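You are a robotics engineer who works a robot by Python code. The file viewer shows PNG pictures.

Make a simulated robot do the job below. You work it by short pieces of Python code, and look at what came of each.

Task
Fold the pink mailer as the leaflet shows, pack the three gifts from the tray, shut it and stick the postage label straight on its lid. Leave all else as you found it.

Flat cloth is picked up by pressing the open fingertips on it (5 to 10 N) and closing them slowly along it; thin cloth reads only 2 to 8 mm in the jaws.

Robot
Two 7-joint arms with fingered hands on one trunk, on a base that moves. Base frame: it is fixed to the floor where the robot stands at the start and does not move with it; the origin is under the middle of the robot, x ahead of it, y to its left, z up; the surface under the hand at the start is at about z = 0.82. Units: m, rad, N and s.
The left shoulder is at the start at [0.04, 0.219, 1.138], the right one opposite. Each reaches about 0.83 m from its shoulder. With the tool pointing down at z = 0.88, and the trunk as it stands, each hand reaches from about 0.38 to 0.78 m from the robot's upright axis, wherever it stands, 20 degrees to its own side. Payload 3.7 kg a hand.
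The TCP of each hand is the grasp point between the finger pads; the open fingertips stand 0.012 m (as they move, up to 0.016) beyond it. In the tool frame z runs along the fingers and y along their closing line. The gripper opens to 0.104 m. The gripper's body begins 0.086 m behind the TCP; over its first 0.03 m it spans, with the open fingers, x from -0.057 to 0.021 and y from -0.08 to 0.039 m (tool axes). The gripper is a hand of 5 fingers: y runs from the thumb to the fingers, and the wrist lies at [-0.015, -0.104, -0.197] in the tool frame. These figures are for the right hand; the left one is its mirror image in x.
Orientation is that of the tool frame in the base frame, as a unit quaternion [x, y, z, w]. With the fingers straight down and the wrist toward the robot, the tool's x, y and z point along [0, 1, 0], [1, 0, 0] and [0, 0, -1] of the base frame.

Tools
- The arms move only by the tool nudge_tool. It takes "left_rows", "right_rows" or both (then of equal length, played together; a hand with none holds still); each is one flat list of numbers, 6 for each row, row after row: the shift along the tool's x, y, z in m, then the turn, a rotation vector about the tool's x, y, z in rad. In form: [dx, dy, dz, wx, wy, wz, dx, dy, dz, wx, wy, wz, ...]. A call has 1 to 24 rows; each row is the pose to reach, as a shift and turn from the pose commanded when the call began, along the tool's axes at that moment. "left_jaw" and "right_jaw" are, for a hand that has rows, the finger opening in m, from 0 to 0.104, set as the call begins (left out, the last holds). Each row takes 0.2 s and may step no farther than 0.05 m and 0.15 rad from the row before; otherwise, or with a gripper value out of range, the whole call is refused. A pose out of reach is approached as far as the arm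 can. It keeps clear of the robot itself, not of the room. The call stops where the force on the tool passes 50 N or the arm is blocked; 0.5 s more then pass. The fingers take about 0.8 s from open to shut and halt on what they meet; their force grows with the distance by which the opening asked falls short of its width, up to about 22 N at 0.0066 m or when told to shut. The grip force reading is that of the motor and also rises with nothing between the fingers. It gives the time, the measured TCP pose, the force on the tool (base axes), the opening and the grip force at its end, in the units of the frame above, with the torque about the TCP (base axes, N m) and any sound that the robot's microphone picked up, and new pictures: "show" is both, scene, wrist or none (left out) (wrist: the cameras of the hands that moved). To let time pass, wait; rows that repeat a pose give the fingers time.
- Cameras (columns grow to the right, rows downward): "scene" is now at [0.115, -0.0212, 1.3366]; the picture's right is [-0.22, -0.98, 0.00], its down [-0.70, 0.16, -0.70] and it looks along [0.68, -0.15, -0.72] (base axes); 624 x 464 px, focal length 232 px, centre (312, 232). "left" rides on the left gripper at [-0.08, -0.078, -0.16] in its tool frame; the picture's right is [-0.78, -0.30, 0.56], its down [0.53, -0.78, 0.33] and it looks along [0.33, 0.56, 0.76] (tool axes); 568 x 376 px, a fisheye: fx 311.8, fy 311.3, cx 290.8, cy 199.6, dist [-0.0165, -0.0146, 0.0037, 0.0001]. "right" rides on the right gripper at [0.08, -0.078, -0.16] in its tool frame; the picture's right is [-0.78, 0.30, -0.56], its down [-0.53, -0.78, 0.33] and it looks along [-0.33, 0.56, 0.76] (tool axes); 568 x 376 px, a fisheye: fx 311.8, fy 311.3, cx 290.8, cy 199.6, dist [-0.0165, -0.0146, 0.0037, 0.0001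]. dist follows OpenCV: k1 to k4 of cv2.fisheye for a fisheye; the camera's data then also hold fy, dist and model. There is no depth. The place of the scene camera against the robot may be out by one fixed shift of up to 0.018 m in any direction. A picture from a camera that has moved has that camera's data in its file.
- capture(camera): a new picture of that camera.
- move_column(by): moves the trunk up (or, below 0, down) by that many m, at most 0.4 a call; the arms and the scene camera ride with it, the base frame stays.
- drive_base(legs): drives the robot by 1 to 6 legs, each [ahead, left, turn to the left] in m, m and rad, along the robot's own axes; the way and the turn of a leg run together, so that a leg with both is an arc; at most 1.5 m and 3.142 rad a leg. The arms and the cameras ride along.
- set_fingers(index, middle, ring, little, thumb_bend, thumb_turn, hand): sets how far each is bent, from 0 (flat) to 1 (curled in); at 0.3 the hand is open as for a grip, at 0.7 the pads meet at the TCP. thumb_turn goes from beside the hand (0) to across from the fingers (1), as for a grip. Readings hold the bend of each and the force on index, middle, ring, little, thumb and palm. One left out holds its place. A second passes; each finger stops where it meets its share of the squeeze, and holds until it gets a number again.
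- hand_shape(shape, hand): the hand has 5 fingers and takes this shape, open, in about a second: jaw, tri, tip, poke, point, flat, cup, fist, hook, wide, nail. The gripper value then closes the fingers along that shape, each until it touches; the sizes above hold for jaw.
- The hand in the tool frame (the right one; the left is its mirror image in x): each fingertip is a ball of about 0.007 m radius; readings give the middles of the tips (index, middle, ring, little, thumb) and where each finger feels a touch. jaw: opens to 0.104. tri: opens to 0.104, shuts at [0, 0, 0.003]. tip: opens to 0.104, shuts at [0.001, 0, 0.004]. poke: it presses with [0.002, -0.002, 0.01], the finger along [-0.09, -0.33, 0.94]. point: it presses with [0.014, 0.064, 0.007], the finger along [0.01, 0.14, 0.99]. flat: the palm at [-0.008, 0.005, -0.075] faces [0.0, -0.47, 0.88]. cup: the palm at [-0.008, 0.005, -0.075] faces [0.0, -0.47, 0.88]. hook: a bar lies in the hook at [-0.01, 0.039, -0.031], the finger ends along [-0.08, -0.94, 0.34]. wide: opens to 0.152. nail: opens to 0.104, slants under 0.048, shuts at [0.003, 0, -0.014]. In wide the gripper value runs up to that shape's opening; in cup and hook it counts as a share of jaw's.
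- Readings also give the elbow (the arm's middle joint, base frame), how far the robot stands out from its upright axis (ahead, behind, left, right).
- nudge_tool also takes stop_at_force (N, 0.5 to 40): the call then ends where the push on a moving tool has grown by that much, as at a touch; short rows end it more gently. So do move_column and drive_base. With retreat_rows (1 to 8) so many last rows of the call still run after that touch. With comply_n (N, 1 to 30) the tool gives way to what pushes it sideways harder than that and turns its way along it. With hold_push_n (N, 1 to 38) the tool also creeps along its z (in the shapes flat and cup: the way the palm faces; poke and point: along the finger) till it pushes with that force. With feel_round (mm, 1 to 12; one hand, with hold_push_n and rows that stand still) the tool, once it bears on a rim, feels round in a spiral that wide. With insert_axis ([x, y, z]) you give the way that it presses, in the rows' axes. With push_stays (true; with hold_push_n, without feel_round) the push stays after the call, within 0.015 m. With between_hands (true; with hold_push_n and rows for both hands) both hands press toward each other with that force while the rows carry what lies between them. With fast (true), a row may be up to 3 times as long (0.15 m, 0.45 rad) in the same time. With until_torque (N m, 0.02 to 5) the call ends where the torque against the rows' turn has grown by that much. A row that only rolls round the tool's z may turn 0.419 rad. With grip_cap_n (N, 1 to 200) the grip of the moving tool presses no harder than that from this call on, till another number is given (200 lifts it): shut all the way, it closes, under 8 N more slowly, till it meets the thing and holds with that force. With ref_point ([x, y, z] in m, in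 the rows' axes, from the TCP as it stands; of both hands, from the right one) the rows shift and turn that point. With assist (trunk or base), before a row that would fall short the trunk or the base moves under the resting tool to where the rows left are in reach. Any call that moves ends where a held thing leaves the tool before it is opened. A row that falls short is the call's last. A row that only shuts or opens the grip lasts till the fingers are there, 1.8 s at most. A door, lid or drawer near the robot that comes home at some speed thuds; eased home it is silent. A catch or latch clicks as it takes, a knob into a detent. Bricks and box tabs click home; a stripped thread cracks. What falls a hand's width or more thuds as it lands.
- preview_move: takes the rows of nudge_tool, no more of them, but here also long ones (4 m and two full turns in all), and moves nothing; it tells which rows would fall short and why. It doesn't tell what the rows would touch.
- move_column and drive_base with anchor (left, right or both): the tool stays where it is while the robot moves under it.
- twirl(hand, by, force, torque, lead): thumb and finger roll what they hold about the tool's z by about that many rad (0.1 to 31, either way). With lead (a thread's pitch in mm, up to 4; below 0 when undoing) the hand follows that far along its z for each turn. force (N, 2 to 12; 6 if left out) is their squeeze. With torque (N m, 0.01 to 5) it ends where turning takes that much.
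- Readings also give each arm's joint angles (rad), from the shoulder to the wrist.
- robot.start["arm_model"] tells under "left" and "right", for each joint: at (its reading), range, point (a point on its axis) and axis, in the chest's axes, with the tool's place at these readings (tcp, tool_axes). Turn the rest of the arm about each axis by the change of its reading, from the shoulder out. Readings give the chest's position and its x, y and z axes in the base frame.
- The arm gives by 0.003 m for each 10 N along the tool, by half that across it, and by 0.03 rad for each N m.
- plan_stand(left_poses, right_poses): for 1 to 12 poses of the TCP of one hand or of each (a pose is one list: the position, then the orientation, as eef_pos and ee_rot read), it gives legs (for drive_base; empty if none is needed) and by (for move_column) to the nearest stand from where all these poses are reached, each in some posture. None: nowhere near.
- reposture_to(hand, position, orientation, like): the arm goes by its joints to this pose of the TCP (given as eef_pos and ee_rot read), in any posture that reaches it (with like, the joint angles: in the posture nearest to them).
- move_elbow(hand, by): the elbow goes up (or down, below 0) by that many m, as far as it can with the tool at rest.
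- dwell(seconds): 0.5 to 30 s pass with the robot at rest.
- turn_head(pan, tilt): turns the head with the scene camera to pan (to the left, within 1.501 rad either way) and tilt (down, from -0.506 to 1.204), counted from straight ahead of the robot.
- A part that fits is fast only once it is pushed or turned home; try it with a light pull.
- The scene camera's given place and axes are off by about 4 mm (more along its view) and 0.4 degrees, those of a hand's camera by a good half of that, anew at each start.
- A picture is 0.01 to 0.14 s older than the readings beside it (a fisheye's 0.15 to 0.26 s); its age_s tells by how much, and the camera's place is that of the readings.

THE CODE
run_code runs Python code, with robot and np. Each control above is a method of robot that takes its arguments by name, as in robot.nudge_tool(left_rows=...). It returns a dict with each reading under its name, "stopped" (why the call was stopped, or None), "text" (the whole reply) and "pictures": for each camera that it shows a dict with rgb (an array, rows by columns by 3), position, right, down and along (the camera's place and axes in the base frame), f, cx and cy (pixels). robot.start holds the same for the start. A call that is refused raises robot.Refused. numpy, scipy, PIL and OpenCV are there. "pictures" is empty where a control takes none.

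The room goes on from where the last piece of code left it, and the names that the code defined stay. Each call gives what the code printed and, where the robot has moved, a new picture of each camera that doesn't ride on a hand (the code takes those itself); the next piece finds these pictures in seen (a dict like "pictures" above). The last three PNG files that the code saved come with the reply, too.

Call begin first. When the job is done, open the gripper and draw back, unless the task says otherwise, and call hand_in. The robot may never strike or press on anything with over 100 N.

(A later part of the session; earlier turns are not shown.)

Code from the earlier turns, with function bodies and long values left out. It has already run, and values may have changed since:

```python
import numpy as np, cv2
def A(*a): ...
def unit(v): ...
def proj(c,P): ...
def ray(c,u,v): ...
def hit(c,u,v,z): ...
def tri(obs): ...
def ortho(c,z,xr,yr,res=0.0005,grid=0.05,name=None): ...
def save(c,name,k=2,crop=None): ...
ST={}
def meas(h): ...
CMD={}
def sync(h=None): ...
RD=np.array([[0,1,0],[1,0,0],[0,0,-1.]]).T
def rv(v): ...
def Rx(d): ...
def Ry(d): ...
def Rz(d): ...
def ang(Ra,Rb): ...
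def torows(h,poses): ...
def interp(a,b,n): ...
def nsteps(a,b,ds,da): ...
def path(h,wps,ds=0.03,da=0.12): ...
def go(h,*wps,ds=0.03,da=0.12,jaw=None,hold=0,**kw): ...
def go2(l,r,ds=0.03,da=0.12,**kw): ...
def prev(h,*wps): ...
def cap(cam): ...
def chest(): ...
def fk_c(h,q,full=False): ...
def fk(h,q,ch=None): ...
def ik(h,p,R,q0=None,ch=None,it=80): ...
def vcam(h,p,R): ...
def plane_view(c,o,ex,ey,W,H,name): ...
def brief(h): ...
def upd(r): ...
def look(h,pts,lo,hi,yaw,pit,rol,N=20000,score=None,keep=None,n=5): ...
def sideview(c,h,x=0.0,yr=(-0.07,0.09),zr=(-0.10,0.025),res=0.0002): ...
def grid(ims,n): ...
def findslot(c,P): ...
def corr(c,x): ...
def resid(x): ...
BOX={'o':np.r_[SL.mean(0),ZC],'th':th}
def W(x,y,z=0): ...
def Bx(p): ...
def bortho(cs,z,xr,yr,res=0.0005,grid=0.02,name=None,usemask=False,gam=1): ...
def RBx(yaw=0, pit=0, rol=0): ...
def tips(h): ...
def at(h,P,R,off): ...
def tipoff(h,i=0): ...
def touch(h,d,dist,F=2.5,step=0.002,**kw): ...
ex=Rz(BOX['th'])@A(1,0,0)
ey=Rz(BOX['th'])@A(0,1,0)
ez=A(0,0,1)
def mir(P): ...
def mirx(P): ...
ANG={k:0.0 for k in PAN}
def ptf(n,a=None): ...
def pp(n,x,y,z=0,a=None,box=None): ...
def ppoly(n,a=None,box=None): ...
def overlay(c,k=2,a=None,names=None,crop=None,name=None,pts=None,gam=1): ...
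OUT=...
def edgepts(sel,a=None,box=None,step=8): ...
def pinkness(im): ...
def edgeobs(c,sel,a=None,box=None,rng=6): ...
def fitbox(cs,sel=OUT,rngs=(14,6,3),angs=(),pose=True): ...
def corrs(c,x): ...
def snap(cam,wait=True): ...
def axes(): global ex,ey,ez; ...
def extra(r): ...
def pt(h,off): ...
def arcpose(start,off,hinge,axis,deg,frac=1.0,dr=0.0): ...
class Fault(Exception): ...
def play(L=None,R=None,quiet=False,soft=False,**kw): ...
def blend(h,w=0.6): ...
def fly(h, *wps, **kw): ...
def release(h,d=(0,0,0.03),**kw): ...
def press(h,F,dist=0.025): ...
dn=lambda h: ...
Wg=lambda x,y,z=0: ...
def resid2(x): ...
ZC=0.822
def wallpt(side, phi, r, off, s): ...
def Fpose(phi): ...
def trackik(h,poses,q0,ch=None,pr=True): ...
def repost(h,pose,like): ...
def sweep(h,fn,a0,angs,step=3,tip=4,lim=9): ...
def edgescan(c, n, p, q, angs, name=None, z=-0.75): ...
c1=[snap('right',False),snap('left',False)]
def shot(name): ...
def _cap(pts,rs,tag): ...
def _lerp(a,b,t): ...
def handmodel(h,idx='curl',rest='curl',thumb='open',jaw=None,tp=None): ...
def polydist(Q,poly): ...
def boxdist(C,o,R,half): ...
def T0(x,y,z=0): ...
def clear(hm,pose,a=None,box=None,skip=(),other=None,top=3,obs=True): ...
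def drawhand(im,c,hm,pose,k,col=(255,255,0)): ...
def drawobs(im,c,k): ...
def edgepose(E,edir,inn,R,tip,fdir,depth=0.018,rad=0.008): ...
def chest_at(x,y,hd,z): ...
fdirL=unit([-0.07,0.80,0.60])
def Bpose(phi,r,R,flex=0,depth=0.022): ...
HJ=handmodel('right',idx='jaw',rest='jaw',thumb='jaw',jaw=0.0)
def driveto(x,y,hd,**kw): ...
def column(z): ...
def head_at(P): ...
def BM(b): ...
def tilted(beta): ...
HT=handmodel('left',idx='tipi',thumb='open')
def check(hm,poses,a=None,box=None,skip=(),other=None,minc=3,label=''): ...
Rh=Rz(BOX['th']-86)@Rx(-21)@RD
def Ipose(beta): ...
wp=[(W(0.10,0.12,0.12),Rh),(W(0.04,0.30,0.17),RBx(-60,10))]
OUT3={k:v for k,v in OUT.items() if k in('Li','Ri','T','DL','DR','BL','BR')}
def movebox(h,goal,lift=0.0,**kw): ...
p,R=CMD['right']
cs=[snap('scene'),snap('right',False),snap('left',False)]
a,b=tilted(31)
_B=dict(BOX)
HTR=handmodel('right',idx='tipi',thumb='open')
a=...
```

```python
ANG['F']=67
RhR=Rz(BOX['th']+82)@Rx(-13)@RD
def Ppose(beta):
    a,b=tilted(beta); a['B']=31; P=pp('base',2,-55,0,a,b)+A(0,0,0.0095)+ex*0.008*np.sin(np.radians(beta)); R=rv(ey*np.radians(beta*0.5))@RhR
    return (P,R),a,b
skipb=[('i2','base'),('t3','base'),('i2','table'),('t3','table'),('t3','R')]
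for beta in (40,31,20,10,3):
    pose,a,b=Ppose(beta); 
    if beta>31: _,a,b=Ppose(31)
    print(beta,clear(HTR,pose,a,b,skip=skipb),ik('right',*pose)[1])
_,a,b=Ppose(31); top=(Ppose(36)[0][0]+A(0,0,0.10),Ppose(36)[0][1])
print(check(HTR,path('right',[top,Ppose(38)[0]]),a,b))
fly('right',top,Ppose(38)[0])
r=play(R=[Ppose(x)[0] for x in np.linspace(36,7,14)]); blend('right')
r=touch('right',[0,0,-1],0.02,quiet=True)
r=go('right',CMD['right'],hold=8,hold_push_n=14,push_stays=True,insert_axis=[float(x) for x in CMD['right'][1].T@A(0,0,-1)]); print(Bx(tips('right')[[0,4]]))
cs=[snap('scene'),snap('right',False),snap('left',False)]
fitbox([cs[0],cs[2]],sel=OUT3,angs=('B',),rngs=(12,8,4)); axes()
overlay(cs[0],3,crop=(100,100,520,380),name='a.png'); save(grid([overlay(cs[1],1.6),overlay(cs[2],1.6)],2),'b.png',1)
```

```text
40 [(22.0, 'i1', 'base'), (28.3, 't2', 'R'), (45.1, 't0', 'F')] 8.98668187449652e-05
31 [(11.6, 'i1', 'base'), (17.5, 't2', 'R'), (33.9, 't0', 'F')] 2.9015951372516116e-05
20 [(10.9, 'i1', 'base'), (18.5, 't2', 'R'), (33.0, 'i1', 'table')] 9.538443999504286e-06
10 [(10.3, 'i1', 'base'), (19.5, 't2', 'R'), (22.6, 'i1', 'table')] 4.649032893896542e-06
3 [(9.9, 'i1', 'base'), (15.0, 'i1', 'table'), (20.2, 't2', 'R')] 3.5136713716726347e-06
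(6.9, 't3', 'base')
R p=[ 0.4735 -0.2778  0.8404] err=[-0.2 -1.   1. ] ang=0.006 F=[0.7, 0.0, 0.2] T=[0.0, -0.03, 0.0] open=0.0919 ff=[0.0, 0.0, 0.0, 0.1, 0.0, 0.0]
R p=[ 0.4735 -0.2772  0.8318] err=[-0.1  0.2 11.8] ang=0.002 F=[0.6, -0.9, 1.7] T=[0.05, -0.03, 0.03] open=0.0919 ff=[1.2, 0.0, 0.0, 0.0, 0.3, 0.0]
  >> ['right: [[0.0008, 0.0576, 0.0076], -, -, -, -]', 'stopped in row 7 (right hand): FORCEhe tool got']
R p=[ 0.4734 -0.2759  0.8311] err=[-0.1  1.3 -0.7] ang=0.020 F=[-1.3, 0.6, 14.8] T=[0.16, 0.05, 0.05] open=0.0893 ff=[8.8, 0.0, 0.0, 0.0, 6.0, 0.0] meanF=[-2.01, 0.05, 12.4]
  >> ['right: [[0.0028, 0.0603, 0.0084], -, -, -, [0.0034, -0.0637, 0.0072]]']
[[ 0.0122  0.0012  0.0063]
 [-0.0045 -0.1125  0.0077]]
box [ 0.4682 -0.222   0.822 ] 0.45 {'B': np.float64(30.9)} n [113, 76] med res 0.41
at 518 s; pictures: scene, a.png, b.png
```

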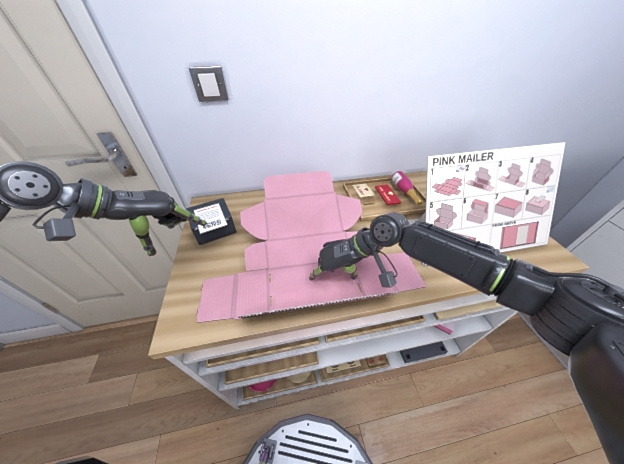

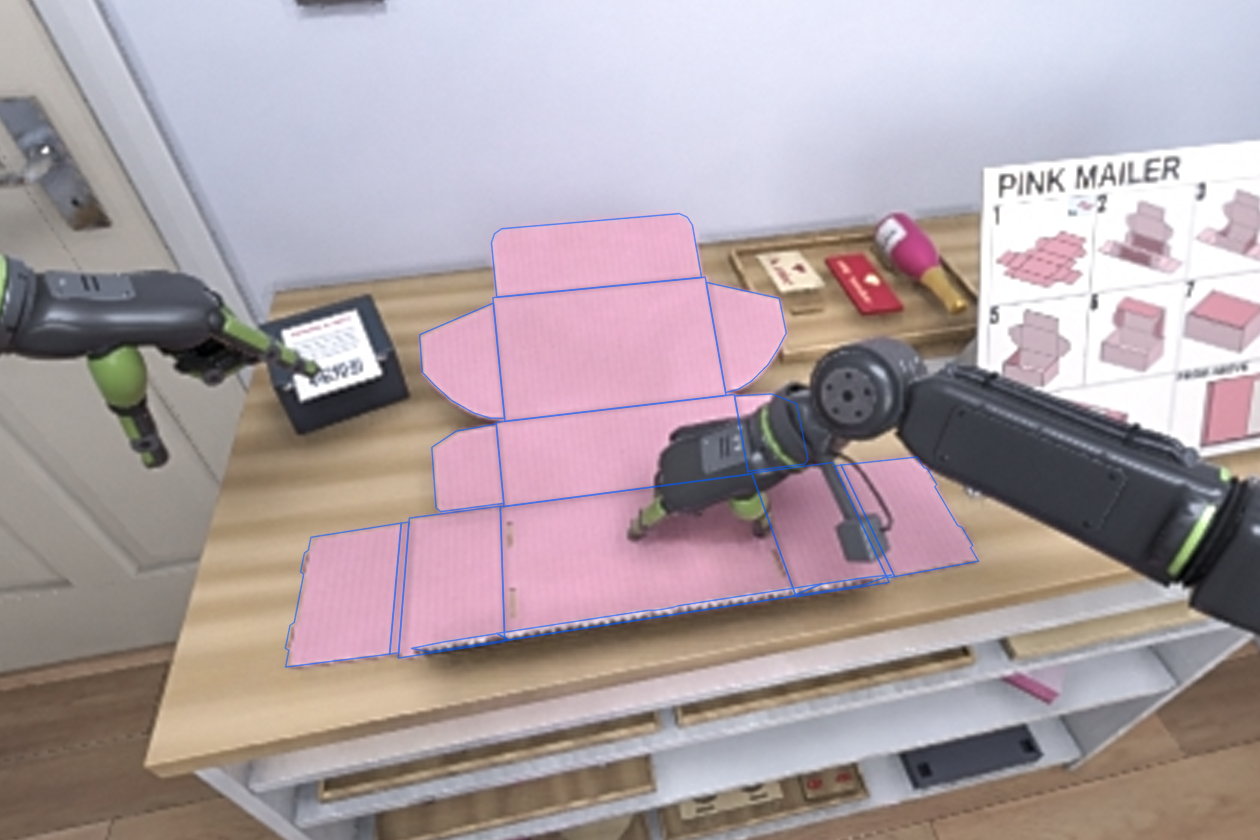

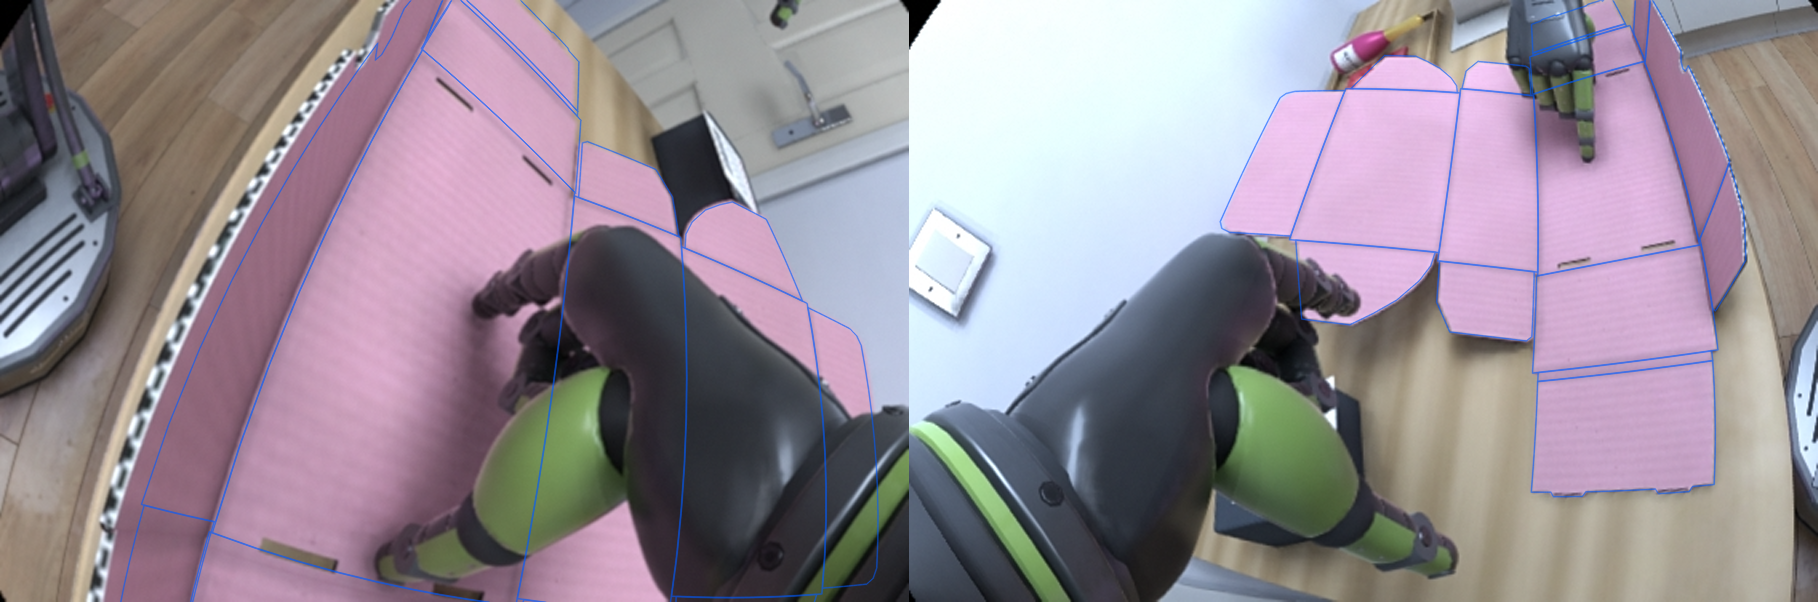

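```python
def flatfinger(h):
    upd(robot.hand_shape(shape='jaw',hand=h))
    upd(robot.set_fingers(index=0.0,middle=1,ring=1,little=1,thumb_bend=0.3,thumb_turn=1,hand=h)); upd(robot.dwell(seconds=0.7))
    upd(robot.set_fingers(thumb_bend=1.0,hand=h)); upd(robot.dwell(seconds=0.9)); return np.array(ST[h+'_fingertips'])
tp=flatfinger('left'); print(tp); HF=handmodel('left',idx='flat',thumb='point',tp=tp); tipL=tp[0].copy()
RLb=RBx(-64,17); fw=RLb@fdirL
pin=Bpose(28,255,RLb)[0]; stand=(pin[0]-fw*0.045,RLb)
wp=[(stand[0]+A(-0.02,0.03,0.07),RLb),stand,pin]
print(check(HF,path('left',wp,ds=0.01),other=(HTR,meas('right')))); prev('left',*wp)
fly('left',*wp[:2]); go('left',pin,ds=0.01)
def flexB(phi): return float(np.interp(phi,[31,55,70],[0,7,9]))
def BP(phi): return Bpose(phi,255,RLb,flexB(phi))[0]
for phi in (40,60,80,92):
    pose,a,n=Bpose(phi,255,RLb,flexB(phi)); print(phi,clear(HF,pose,a,skip=[('i','T')],other=(HTR,meas('right')),top=2),clear(HTR,meas('right'),a,skip=skipb+[('i','base'),('t','base'),('i','table'),('t','table')],top=1),ik('left',*pose)[1])
sweep('left',BP,28,(38,55,72,90),step=2,tip=0,lim=6)
cs=[snap('scene',False),snap('right',False),snap('left',False)]; ANG['B']=90; ANG['lid']=9
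overlay(cs[0],3,crop=(100,50,520,380),name='a.png'); save(grid([overlay(cs[1],1.6),overlay(cs[2],1.6)],2),'b.png',1)
```

```text
[[-0.012   0.0957 -0.0247]
 [ 0.0098 -0.0068 -0.0581]
 [ 0.0243 -0.0094 -0.0631]
 [ 0.0338 -0.0143 -0.0604]
 [-0.0108  0.0352 -0.0338]]
(11.9, 'i1', 'T')
every row is in reach
left fingertips at the last pose, as now bent (base frame): [[0.771, -0.129, 0.927], [0.742, -0.022, 0.929], [0.754, -0.012, 0.933], [0.761, -0.004, 0.932], [0.745, -0.074, 0.919]]
L p=[ 0.7446 -0.0469  0.8733] err=[ 0.1  0.4 -1.8] ang=0.004 F=[-0.1, 0.0, -0.2] T=[0.03, 0.0, 0.03] open=0.0457 ff=[0.1, 0.0, 0.0, 0.0, 0.1, 0.1]
  >> ['right: [[0.0035, 0.0589, 0.0091], -, -, -, [0.0063, -0.0621, 0.0082]]']
40 [(17.0, 't2', 'DL'), (31.4, 't3', 'T')] [(22.3, 't2', 'R')] 7.636341795109703e-06
60 [(19.2, 't2', 'DL'), (30.5, 't3', 'T')] [(22.3, 't2', 'R')] 1.0056432766547755e-06
80 [(30.5, 't2', 'DL'), (30.9, 't3', 'T')] [(22.3, 't2', 'R')] 1.0597227565601115e-05
92 [(29.1, 'i2', 'lid'), (31.1, 't3', 'T')] [(16.4, 'palm0', 'lid')] 1.912086200641533e-06
38 F [ 0.15 -0.14  0.05] |F| 0.21 ff [0.3, 0.1, 0.1, 0.0, 0.0, 0.1] tip [0.278  0.091  0.1461] other [8.5, 0.0, 0.0, 0.1, 5.5, 0.1]
55 F [ 0.59  0.5  -0.21] |F| 0.8 ff [0.8, 0.0, 0.0, 0.0, 0.0, 0.0] tip [0.2133 0.0878 0.2177] other [9.0, 0.0, 0.0, 0.1, 5.0, 0.1]
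72 F [0.71 0.69 0.29] |F| 1.03 ff [0.6, 0.0, 0.0, 0.0, 0.0, 0.1] tip [0.1399 0.0943 0.2356] other [8.6, 0.0, 0.0, 0.0, 5.2, 0.1]
90 F [ 0.62  0.38 -0.11] |F| 0.74 ff [0.9, 0.1, 0.0, 0.1, 0.0, 0.0] tip [0.0502 0.087  0.2507] other [8.3, 0.0, 0.0, 0.0, 5.5, 0.0]
at 546 s; pictures: scene, a.png, b.png
```

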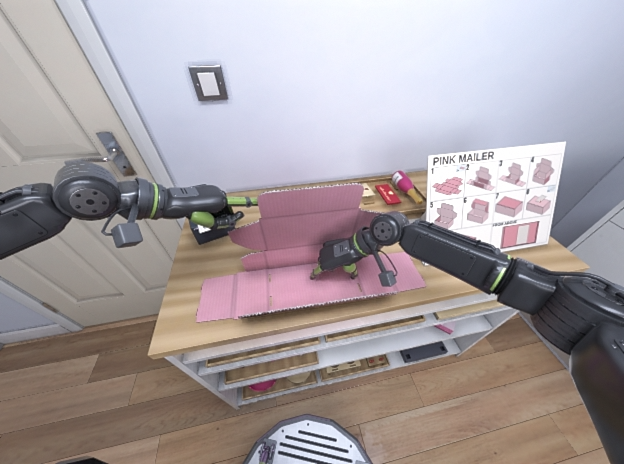

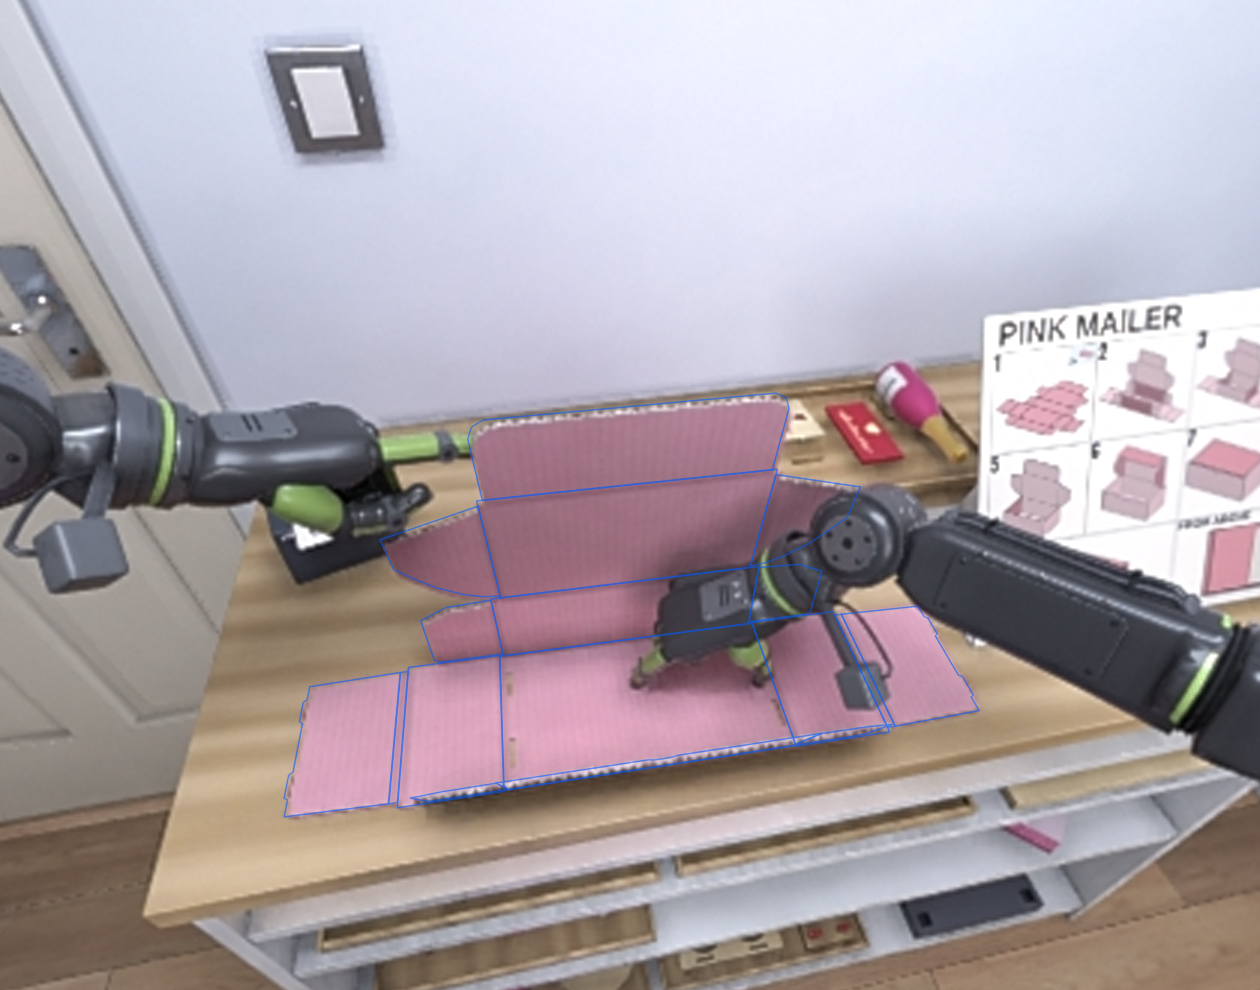

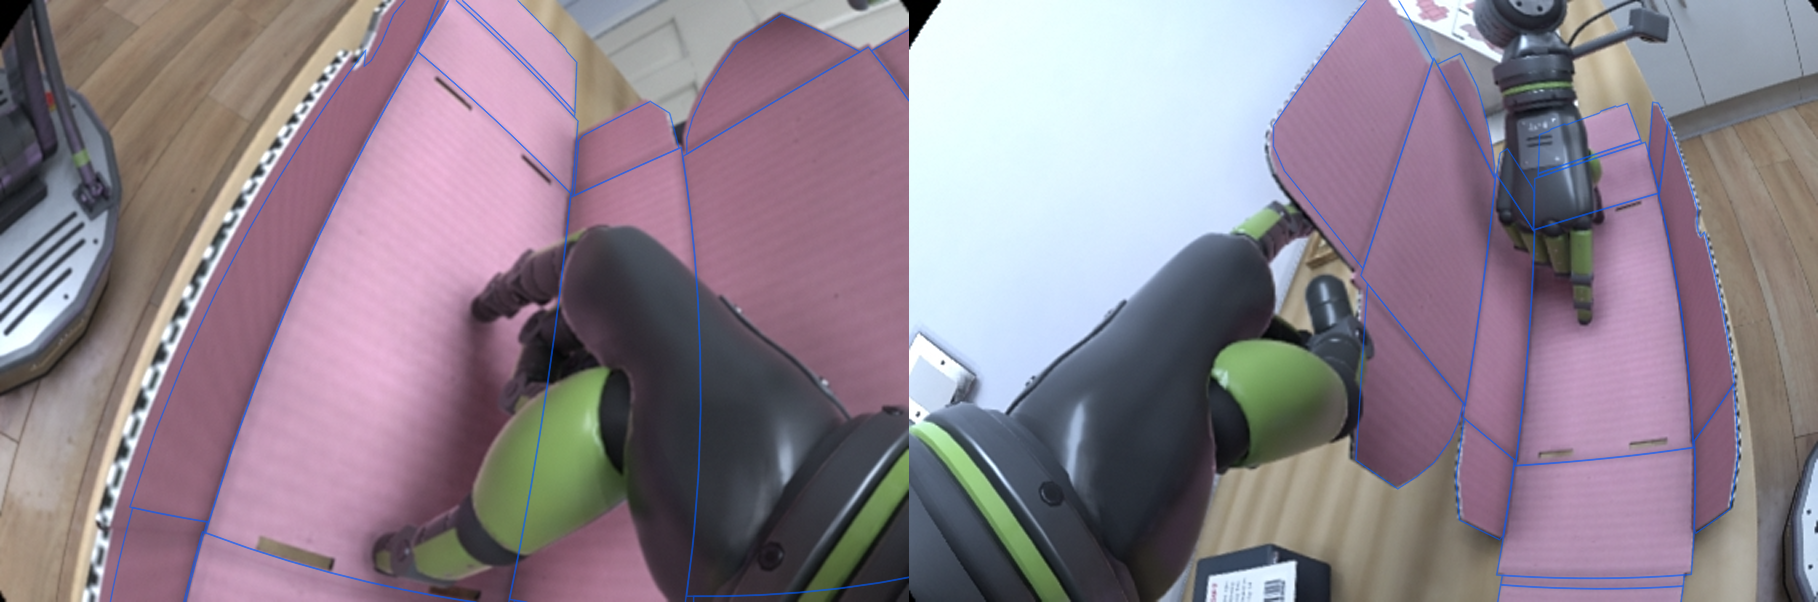

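```python
sweep('left',BP,90,(70,50),step=2.5,tip=0,lim=6)
fly('left',CMD['left'][0]-fw*0.06)
ANG['B']=55; ANG['lid']=0
release('right',(0,0,0.04)); 
wp=[(W(-0.03,-0.17,0.15),RBx(55,0))]; print(check(HTR,path('right',wp))); fly('right',*wp)
cs=[snap('scene'),snap('right',False),snap('left',False)]
fitbox([cs[0],cs[2]],sel=OUT3,angs=('B',),rngs=(12,8,4)); axes()
overlay(cs[0],3,crop=(100,50,520,380),name='a.png')
ch=chest_at(-0.07,-0.22,-0.08,1.16)
skipR=[('i2','R'),('t3','R'),('i2','Rs'),('t3','Rs'),('i2','Ri'),('t3','Ri'),('i','table'),('t','table')]
a=dict(ANG); a['B']=124; a['lid']=10
for X0,Y0,yaw in((0,-0.235,45),(0,-0.24,30),(-0.0,-0.245,20),(-0.01,-0.235,55)):
    hold=(W(X0,Y0,0.009),RBx(yaw)); print(yaw,clear(HTR,hold,a,skip=skipR+[('i','R'),('i','Ri'),('i','Rs'),('t','Ri')],top=3),ik('right',*hold,None,ch))
for phi in (50,90,124):
    pose,a,n=Bpose(phi,255,RLb,flexB(phi)); print(phi,ik('left',*pose,None,ch))
```

```text
70 F [ 0.34  0.04 -0.13] |F| 0.37 ff [0.1, 0.0, 0.0, 0.1, 0.0, 0.0] tip [0.1444 0.0902 0.2366] other [8.8, 0.0, 0.0, 0.0, 5.5, 0.1]
50 F [-0.1  -0.59 -0.24] |F| 0.64 ff [0.0, 0.0, 0.0, 0.0, 0.0, 0.0] tip [0.2324 0.0911 0.1926] other [8.6, 0.0, 0.0, 0.1, 5.6, 0.0]
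(50.1, 't3', 'R')
box [ 0.4681 -0.2226  0.822 ] 0.48 {'B': np.float64(61.2)} n [117, 65] med res 0.43
45 [(10.5, 'i0', 'BR'), (29.9, 'palm0', 'DR'), (31.0, 'm0', 'Ri')] (array([ 1.2109,  0.8204, -1.4489,  1.4446,  1.5559, -0.7805, -0.347 ]), np.float64(1.4507763959482948e-05))
30 [(22.5, 'i2', 'BR'), (31.0, 'm0', 'Ri'), (33.0, 'm0', 'table')] (array([ 1.2399,  0.8541, -1.5167,  1.5563,  1.261 , -0.7335,  0.1551]), np.float64(0.00012245223767529085))
20 [(31.0, 'm0', 'Ri'), (33.0, 'm0', 'table'), (35.0, 'l1', 'leaflet')] (array([ 1.2402,  0.8625, -1.5286,  1.6129,  1.0628, -0.7744,  0.4731]), np.float64(0.00019720206799831737))
55 [(16.0, 'i0', 'BR'), (23.1, 'palm0', 'DR'), (31.0, 'm0', 'Ri')] (array([ 1.1903,  0.8157, -1.4074,  1.4041,  1.6991, -0.8558, -0.6237]), np.float64(1.6069357434654518e-05))
50 (array([ 1.396 ,  0.3867, -0.9697,  0.3749,  1.8919, -1.209 , -1.2553]), np.float64(0.026535454009758038))
90 (array([ 1.1962,  0.9703, -0.9762,  1.5517,  1.8549, -1.0358, -0.6138]), np.float64(3.3088157129333242e-06))
124 (array([ 0.9298,  1.348 , -0.9984,  2.1323,  1.7894, -0.7052, -0.45  ]), np.float64(1.567785829321366e-05))
at 557 s; pictures: scene, a.png
```

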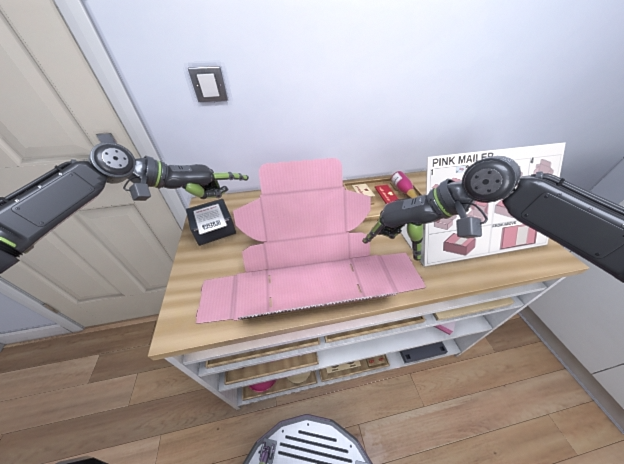

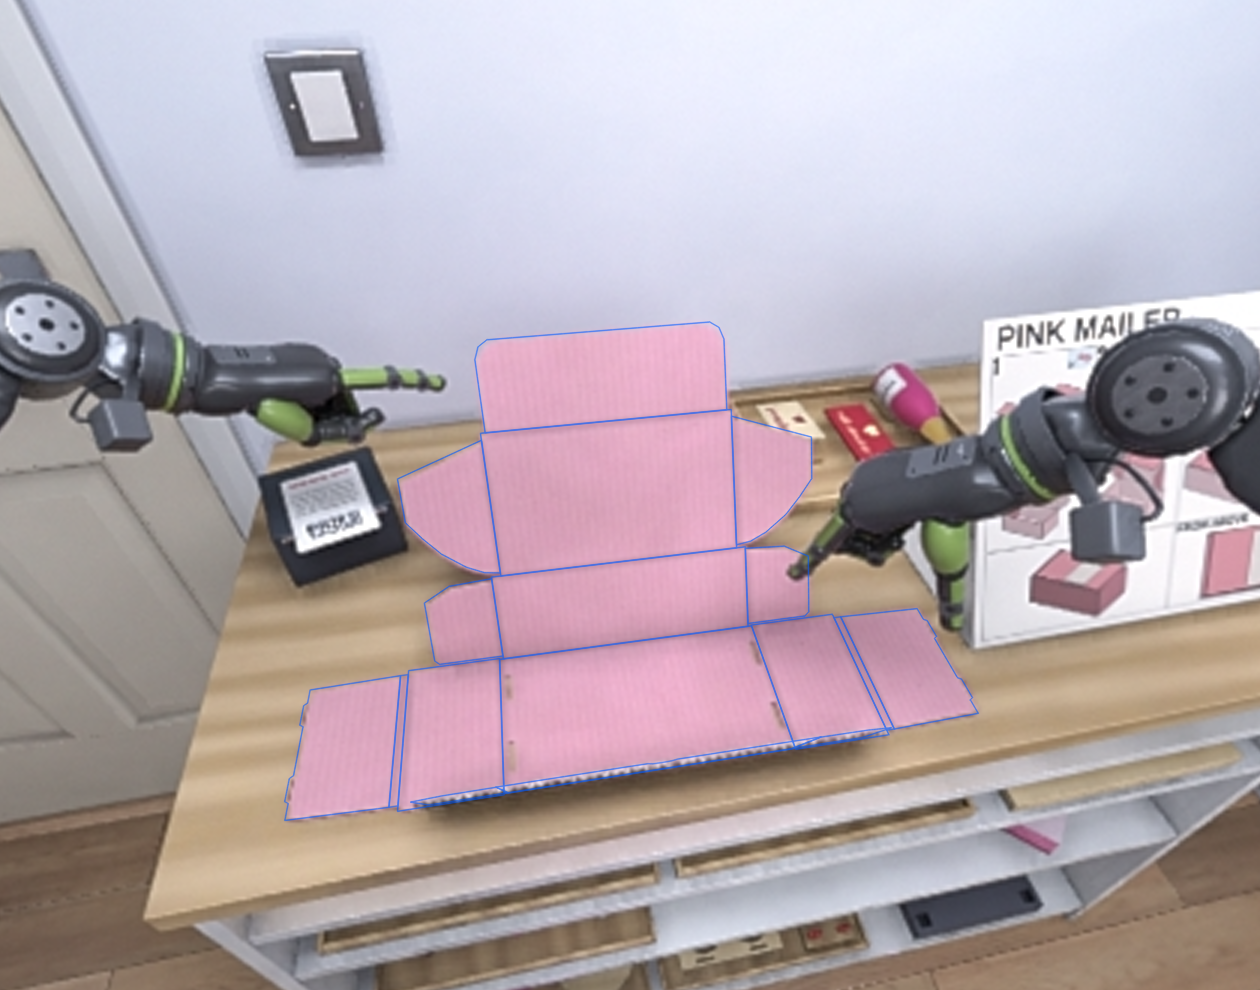

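```python
HM={'left':HF,'right':HTR}
def safedrive(x,y,hd,minc=15):
    x0,y0,h0=ST['robot x, y, heading']
    for h in('left','right'):
        p,R=meas(h); P=[]
        for t in np.linspace(0,1,8): P.append((p+A(x-x0,y-y0,0)*t,R))
        for t in np.linspace(0,1,8): Q=Rz(np.degrees(hd-h0)*t); P.append((A(x,y,0)+Q@(p-A(x0,y0,0)),Q@R))
        print(h,check(HM[h],P,minc=minc,label='drive'))
    return driveto(x,y,hd)
safedrive(-0.04,-0.18,-0.2); head_at(W(0.03,0,0.06))
hold=(W(0,-0.243,0.025),RBx(25))
wp=[(hold[0]+A(0,0,0.08),hold[1]),hold]; print(check(HTR,path('right',wp))); fly('right',*wp)
press('right',14)
pin=Bpose(56,255,RLb)[0]; stand=(pin[0]-fw*0.05,RLb)
wp=[stand,pin]; print(check(HF,path('left',wp,ds=0.01))); prev('left',*wp)
fly('left',stand); go('left',pin,ds=0.01,quiet=True)
def flexB(phi): return float(np.interp(phi,[60,85],[0,9]))
sweep('left',BP,56,(90,105,116),step=2,tip=0,lim=6)
c1=snap('scene',False)
sweep('left',BP,116,(95,76),step=2.5,tip=0,lim=6)
cs=[snap('scene'),snap('right',False),snap('left',False)]
ANG['B']=116; ANG['lid']=9; im1=overlay(c1,2.2,crop=(100,50,520,380))
ANG['B']=88; ANG['lid']=0
save(np.hstack([im1,overlay(cs[0],2.2,crop=(100,50,520,380))]),'a.png',1); save(grid([overlay(cs[1],1.6),overlay(cs[2],1.6)],2),'b.png',1)
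print(edgescan(cs[0],'B',(355,-90),(355,90),np.arange(70,110,0.25)) if False else '')
```

```text
Traceback (most recent call last):
  File "code63", line 11, in <module>
    safedrive(-0.04,-0.18,-0.2); head_at(W(0.03,0,0.06))
    ~~~~~~~~~^^^^^^^^^^^^^^^^^^
  File "code63", line 9, in safedrive
    print(h,check(HM[h],P,minc=minc,label='drive'))
            ~~~~~^^^^^^^^^^^^^^^^^^^^^^^^^^^^^^^^^
  File "code54", line 4, in check
    if worst[0]<minc: raise Fault('clearance %s %s'%(label,worst))
                      ^^^^^^^^^^^^^^^^^^^^^^^^^^^^^^^^^^^^^^^^^^^^
Fault: clearance drive (-0.2, 'i2', 'T')
at 557 s; pictures: none, as the robot has not moved
```

```python
fly('left',CMD['left'][0]+A(-0.05,0.09,0.0))
safedrive(-0.04,-0.18,-0.2); head_at(W(0.03,0,0.06))
hold=(W(0,-0.243,0.025),RBx(25))
wp=[(hold[0]+A(0,0,0.08),hold[1]),hold]; print(check(HTR,path('right',wp))); fly('right',*wp)
press('right',14)
pin=Bpose(56,255,RLb)[0]; stand=(pin[0]-fw*0.05,RLb)
wp=[stand,pin]; print(check(HF,path('left',wp,ds=0.01))); prev('left',*wp)
fly('left',stand); go('left',pin,ds=0.01,quiet=True)
def flexB(phi): return float(np.interp(phi,[60,85],[0,9]))
sweep('left',BP,56,(90,105,116),step=2,tip=0,lim=6)
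c1=snap('scene',False)
sweep('left',BP,116,(95,76),step=2.5,tip=0,lim=6)
cs=[snap('scene'),snap('right',False),snap('left',False)]
ANG['B']=116; ANG['lid']=9; im1=overlay(c1,2.2,crop=(100,50,520,380))
ANG['B']=88; ANG['lid']=0
save(np.hstack([im1,overlay(cs[0],2.2,crop=(100,50,520,380))]),'a.png',1); save(grid([overlay(cs[1],1.6),overlay(cs[2],1.6)],2),'b.png',1)
```

```text
left (56.6, 'i2', 'DL')
right (86.3, 't3', 'FR')
base [-0.0402, -0.1851, -0.195] []
(14.8, 't3', 'Ri')
R p=[ 0.4707 -0.4653  0.8306] err=[-0.1  1.3 10. ] ang=0.002 F=[-0.4, 0.2, 1.5] T=[0.03, -0.02, 0.01] open=0.1018 ff=[0.5, 0.0, 0.1, 0.1, 0.8, 0.1]
  >> ['right: [[-0.0004, 0.0605, 0.008], -, -, -, [0.0005, -0.0603, 0.0072]]', 'stopped in row 10 (right hand): FORCEhe tool got']
R p=[ 0.4739 -0.4628  0.8296] err=[ 3.2  2.5 -1. ] ang=0.026 F=[1.4, 1.4, 12.6] T=[0.17, -0.4, -0.05] open=0.0973 ff=[9.9, 0.1, 0.0, 0.1, 2.4, 0.1] meanF=[-0.43, 0.56, 10.76]
  >> ['right: [[0.0009, 0.0575, 0.008], -, -, -, [-0.0003, -0.0642, 0.0048]]']
(20.6, 'i1', 'T')
every row is in reach
left fingertips at the last pose, as now bent (base frame): [[0.691, -0.129, 1.021], [0.663, -0.022, 1.023], [0.675, -0.013, 1.027], [0.684, -0.007, 1.031], [0.665, -0.075, 1.012]]
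90 F [0.3  0.1  0.47] |F| 0.57 ff [0.5, 0.1, 0.0, 0.0, 0.0, 0.0] tip [0.0633 0.0933 0.2538] other [11.5, 0.1, 0.0, 0.1, 2.0, 0.0]
105 F [0.46 0.24 0.22] |F| 0.56 ff [0.7, 0.0, 0.0, 0.0, 0.0, 0.1] tip [-0.0168  0.0872  0.2333] other [11.4, 0.1, 0.1, 0.0, 2.1, 0.1]
116 F [0.48 0.03 0.18] |F| 0.51 ff [0.7, 0.0, 0.0, 0.0, 0.1, 0.0] tip [-0.0527  0.0871  0.218 ] other [11.6, 0.1, 0.0, 0.0, 1.7, 0.1]
95 F [0.36 0.48 0.12] |F| 0.61 ff [0.3, 0.1, 0.0, 0.1, 0.0, 0.1] tip [0.0354 0.0924 0.2431] other [12.5, 0.0, 0.0, 0.0, 1.9, 0.0]
76 F [ 0.2  -0.09  0.27] |F| 0.35 ff [0.1, 0.0, 0.1, 0.0, 0.0, 0.0] tip [0.1279 0.0926 0.242 ] other [12.7, 0.0, 0.0, 0.1, 1.8, 0.0]
at 592 s; pictures: scene, a.png, b.png
```

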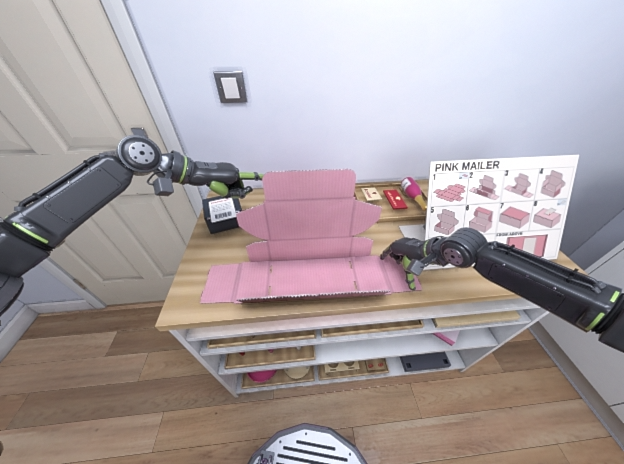

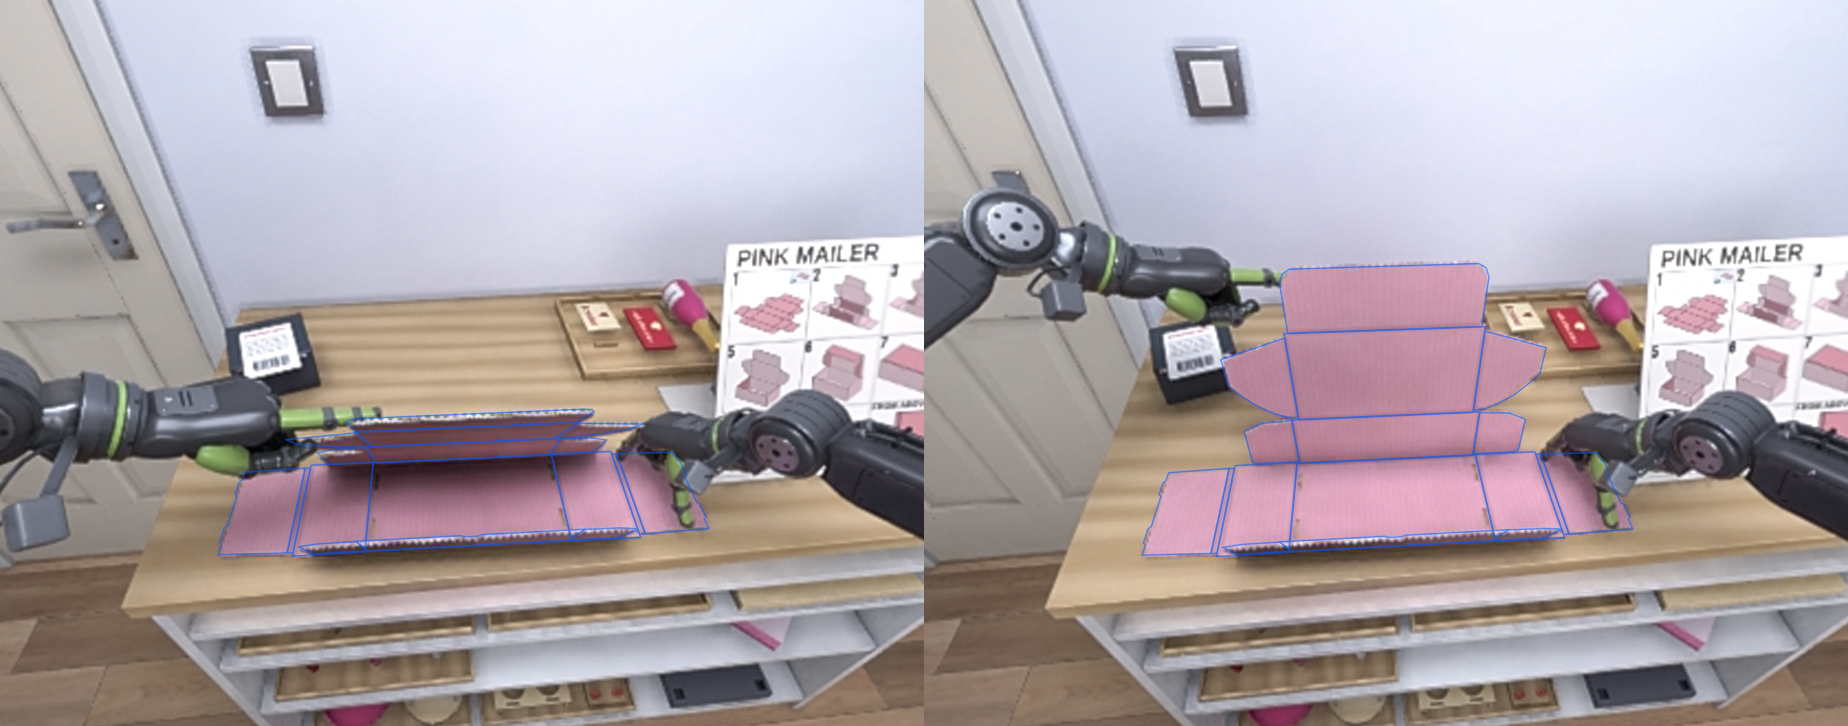

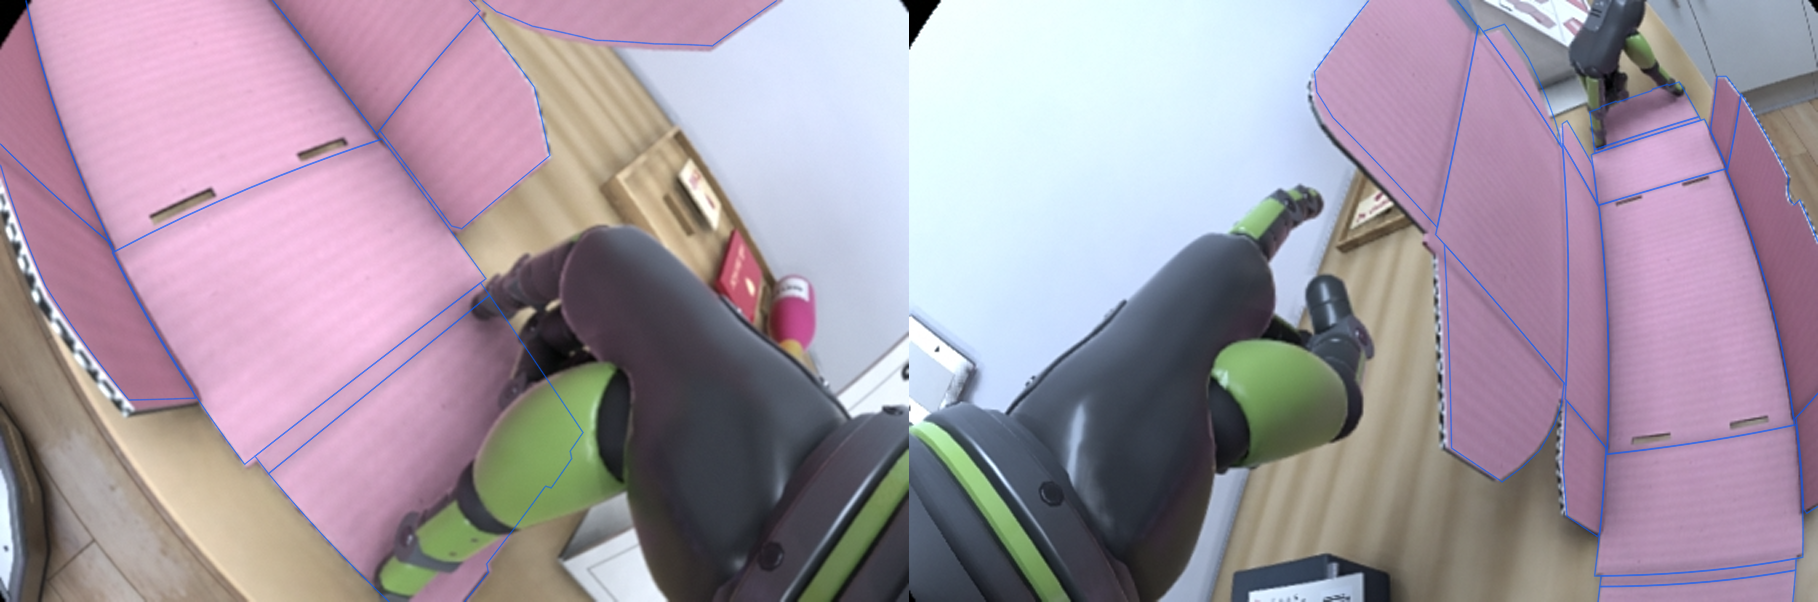

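```python
sweep('left',BP,76,(117.5,78),step=3,tip=0,lim=6)
fly('left',CMD['left'][0]-fw*0.06)
ANG['B']=89
sync('right'); p,R=CMD['right']
r=go('right',(p,rv(R[:,0]*np.radians(-1.5))@R),hold=8,hold_push_n=20,push_stays=True)
RLf=RBx(-40,8)
def FP(phi): return at(None,wallpt('F',phi,0.069,0.009,-0.09),RLf,tipL)
ANG['F']=65
wp=[(W(-0.02,0.22,0.20),RBx(-55,12)),(FP(55)[0]+A(-0.02,0.02,0.10),RLf),FP(52)]
print(check(HF,path('left',wp,ds=0.01),other=(HTR,meas('right'))))
for phi in (52,66,90,121):
    a=dict(ANG); a['F']=max(phi,65); print(phi,clear(HF,FP(phi),a,skip=[('i2','F')],other=(HTR,meas('right'))),ik('left',*FP(phi)))
prev('left',*wp)
```

```text
117.5 F [ 0.35 -0.22  0.26] |F| 0.49 ff [0.4, 0.0, 0.0, 0.1, 0.0, 0.0] tip [-0.0565  0.0888  0.2133] other [12.3, 0.1, 0.1, 0.0, 2.0, 0.0]
78 F [ 0.04 -0.15 -0.24] |F| 0.29 ff [0.1, 0.0, 0.0, 0.0, 0.0, 0.0] tip [0.1155 0.0918 0.243 ] other [12.9, 0.0, 0.0, 0.1, 1.4, 0.1]
R p=[ 0.4753 -0.464   0.83  ] err=[ 0.8 -0.9 -0.2] ang=0.006 F=[2.4, 1.2, 20.4] T=[0.11, -0.23, -0.02] open=0.0948 ff=[12.6, 0.1, 0.0, 0.0, 7.7, 0.0] meanF=[1.11, 0.67, 19.33]
  >> ['right: [[0.0027, 0.0571, 0.009], -, -, -, [-0.0005, -0.0654, 0.0018]]']
(10.5, 'i2', 'F')
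52 [(20.4, 'i1', 'F'), (29.7, 'i2', 'FR'), (44.9, 'i2', 'table')] (array([ 0.6512,  0.5171, -1.3401,  2.3099,  0.111 , -1.4559,  1.019 ]), np.float64(9.047440203997572e-06))
66 [(5.2, 'i1', 'F'), (22.6, 'i2', 'FR'), (54.1, 'i2', 'table')] (array([ 0.7053,  0.5264, -1.3257,  2.3021,  0.1741, -1.4499,  1.0196]), np.float64(2.52842433273859e-06))
90 [(8.4, 'i1', 'F'), (22.6, 'i2', 'FR'), (61.5, 't2', 'table')] (array([ 0.7757,  0.5473, -1.299 ,  2.2551,  0.266 , -1.4008,  1.0021]), np.float64(5.167943017112187e-07))
121 [(10.4, 'i1', 'F'), (22.6, 'i2', 'FR'), (48.4, 't2', 'table')] (array([ 0.81  ,  0.5665, -1.2696,  2.1495,  0.3328, -1.2958,  0.9488]), np.float64(7.992716675771265e-06))
left hand would fall short: row 2, 3 (row 2: joint 4 at its end (1 is at the shoulder); short by 0.124 m and 0.105 rad; another posture of the arm reaches the last pose; with assist the robot looks for a place from which the rows are in reach)
left fingertips at the last pose, as now bent (base frame): [[0.353, -0.313, 0.869], [0.285, -0.228, 0.888], [0.292, -0.215, 0.892], [0.299, -0.206, 0.897], [0.307, -0.274, 0.87]]
at 605 s; pictures: scene
```

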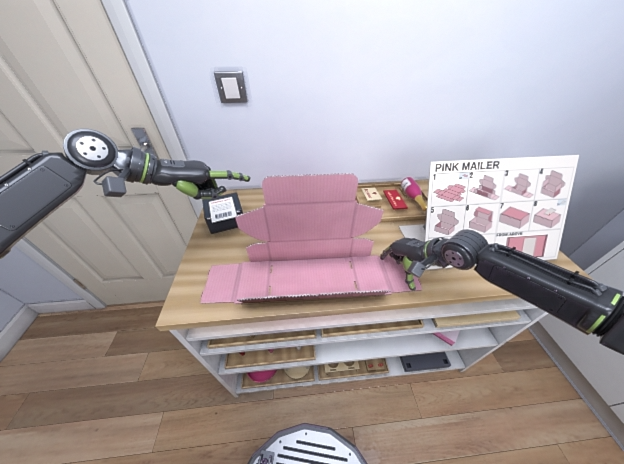

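```python
RLf=RBx(-58,0)
wp=[(W(-0.03,0.20,0.17),RBx(-62,8)),(W(-0.165,0.06,0.085),RLf),FP(50)]
print(check(HF,path('left',wp,ds=0.01),other=(HTR,meas('right'))))
for phi in (50,66,90,121):
    a=dict(ANG); a['F']=max(phi,65); print(phi,clear(HF,FP(phi),a,skip=[('i2','F')],other=(HTR,meas('right'))),ik('left',*FP(phi)))
r=prev('left',*wp,FP(90),FP(121))
```

```text
(9.1, 'l0', 'F')
50 [(9.1, 'l0', 'F'), (31.1, 'i2', 'FR'), (43.6, 'i2', 'table')] (array([ 0.8846,  0.6506, -1.3331,  2.2388,  0.6179, -1.2297,  0.7056]), np.float64(1.7537627358222753e-05))
66 [(-0.8, 'l0', 'F'), (22.6, 'i2', 'FR'), (54.1, 'i2', 'table')] (array([ 0.9374,  0.6572, -1.3214,  2.214 ,  0.6854, -1.2184,  0.6844]), np.float64(3.1929676552759937e-06))
90 [(3.9, 'l0', 'F'), (22.6, 'i2', 'FR'), (62.3, 'i2', 'base')] (array([ 0.9929,  0.6636, -1.3056,  2.1433,  0.7717, -1.1799,  0.6249]), np.float64(9.412034325297096e-07))
121 [(8.1, 'i1', 'F'), (22.6, 'i2', 'FR'), (56.5, 'i2', 'base')] (array([ 1.0244,  0.6597, -1.304 ,  2.0158,  0.8429, -1.104 ,  0.5264]), np.float64(1.1647984547918285e-05))
every row is in reach
left fingertips at the last pose, as now bent (base frame): [[0.431, -0.312, 0.885], [0.394, -0.214, 0.918], [0.405, -0.204, 0.923], [0.414, -0.198, 0.927], [0.399, -0.261, 0.894]]
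at 608 s; pictures: scene
```

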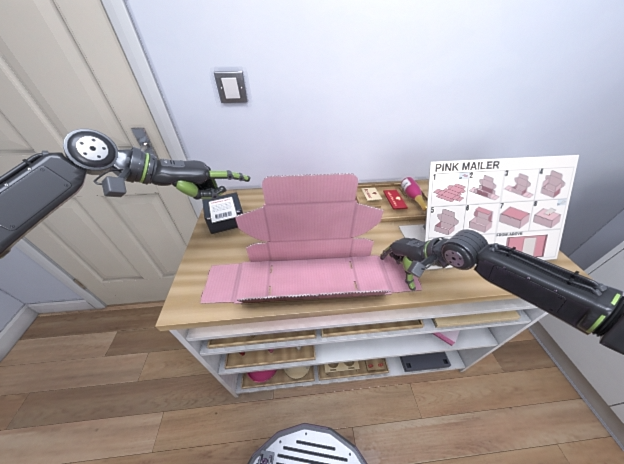

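```python
RLf=RBx(-50,0)
wp=[(W(-0.03,0.20,0.17),RBx(-62,8)),(W(-0.175,0.06,0.085),RBx(-55,0)),FP(50)]
print(check(HF,path('left',wp,ds=0.01),other=(HTR,meas('right'))))
for phi in (66,90):
    a=dict(ANG); a['F']=max(phi,65); print(check(HF,[FP(phi)],a,skip=[('i2','F')]))
r=prev('left',*wp,FP(90),FP(121)); assert 'every row' in r['text']
fly('left',*wp)
sweep('left',FP,50,(85,105,121),step=3,tip=0,lim=7)
sweep('left',FP,121,(72,),step=4,tip=0,lim=7)
cs=[snap('scene'),snap('right',False),snap('left',False)]
ANG['F']=88; fitbox([cs[0]],sel={k:v for k,v in OUT3.items() if k in('Li','Ri')},rngs=(6,3)); axes()
for c in cs: print(edgescan(c,'F',(-149,15),(-149,115),np.arange(70,110,0.25)))
overlay(cs[0],3,crop=(100,50,520,380),name='a.png'); save(grid([overlay(cs[1],1.6),overlay(cs[2],1.6)],2),'b.png',1)
```

```text
(12.6, 'i2', 'F')
Traceback (most recent call last):
  File "code67", line 6, in <module>
    a=dict(ANG); a['F']=max(phi,65); print(check(HF,[FP(phi)],a,skip=[('i2','F')]))
                                           ~~~~~^^^^^^^^^^^^^^^^^^^^^^^^^^^^^^^^^^
  File "code54", line 4, in check
    if worst[0]<minc: raise Fault('clearance %s %s'%(label,worst))
                      ^^^^^^^^^^^^^^^^^^^^^^^^^^^^^^^^^^^^^^^^^^^^
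Fault: clearance  (2.5, 'i1', 'F')
at 608 s; pictures: none, as the robot has not moved
```

```python
r=prev('left',*wp,FP(90),FP(121)); assert 'every row' in r['text']
fly('left',*wp)
sweep('left',FP,50,(85,105,121),step=3,tip=0,lim=7)
sweep('left',FP,121,(72,),step=4,tip=0,lim=7)
cs=[snap('scene'),snap('right',False),snap('left',False)]
ANG['F']=88; fitbox([cs[0]],sel={k:v for k,v in OUT3.items() if k in('Li','Ri')},rngs=(6,3)); axes()
for c in cs: print(edgescan(c,'F',(-149,15),(-149,115),np.arange(70,110,0.25)))
overlay(cs[0],3,crop=(100,50,520,380),name='a.png'); save(grid([overlay(cs[1],1.6),overlay(cs[2],1.6)],2),'b.png',1)
```

```text
every row is in reach
left fingertips at the last pose, as now bent (base frame): [[0.431, -0.312, 0.885], [0.38, -0.22, 0.918], [0.39, -0.209, 0.923], [0.399, -0.201, 0.927], [0.392, -0.266, 0.894]]
85 F [-1.23  0.13  0.05] |F| 1.24 ff [1.2, 0.0, 0.1, 0.1, 0.0, 0.0] tip [-0.0826 -0.0913  0.0685] other [11.8, 0.0, 0.0, 0.0, 8.1, 0.0]
105 F [-1.74 -0.3   0.67] |F| 1.89 ff [1.5, 0.1, 0.0, 0.0, 0.0, 0.0] tip [-0.0636 -0.097   0.0713] other [12.5, 0.1, 0.0, 0.1, 7.4, 0.1]
121 F [-2.16 -0.59  1.48] |F| 2.68 ff [2.0, 0.0, 0.1, 0.0, 0.1, 0.0] tip [-0.0438 -0.0947  0.0666] other [12.0, 0.0, 0.1, 0.1, 8.1, 0.0]
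72 F [-0.05  0.17  0.08] |F| 0.19 ff [0.0, 0.1, 0.0, 0.0, 0.1, 0.0] tip [-0.0951 -0.0908  0.064 ] other [12.1, 0.1, 0.0, 0.0, 8.1, 0.0]
box [ 0.4672 -0.2245  0.822 ] 0.57 {} n [23] med res 0.08
(86.6, 8.8)
(0.0, 0.0)
(78.6, 1.3)
at 630 s; pictures: scene, a.png, b.png
```

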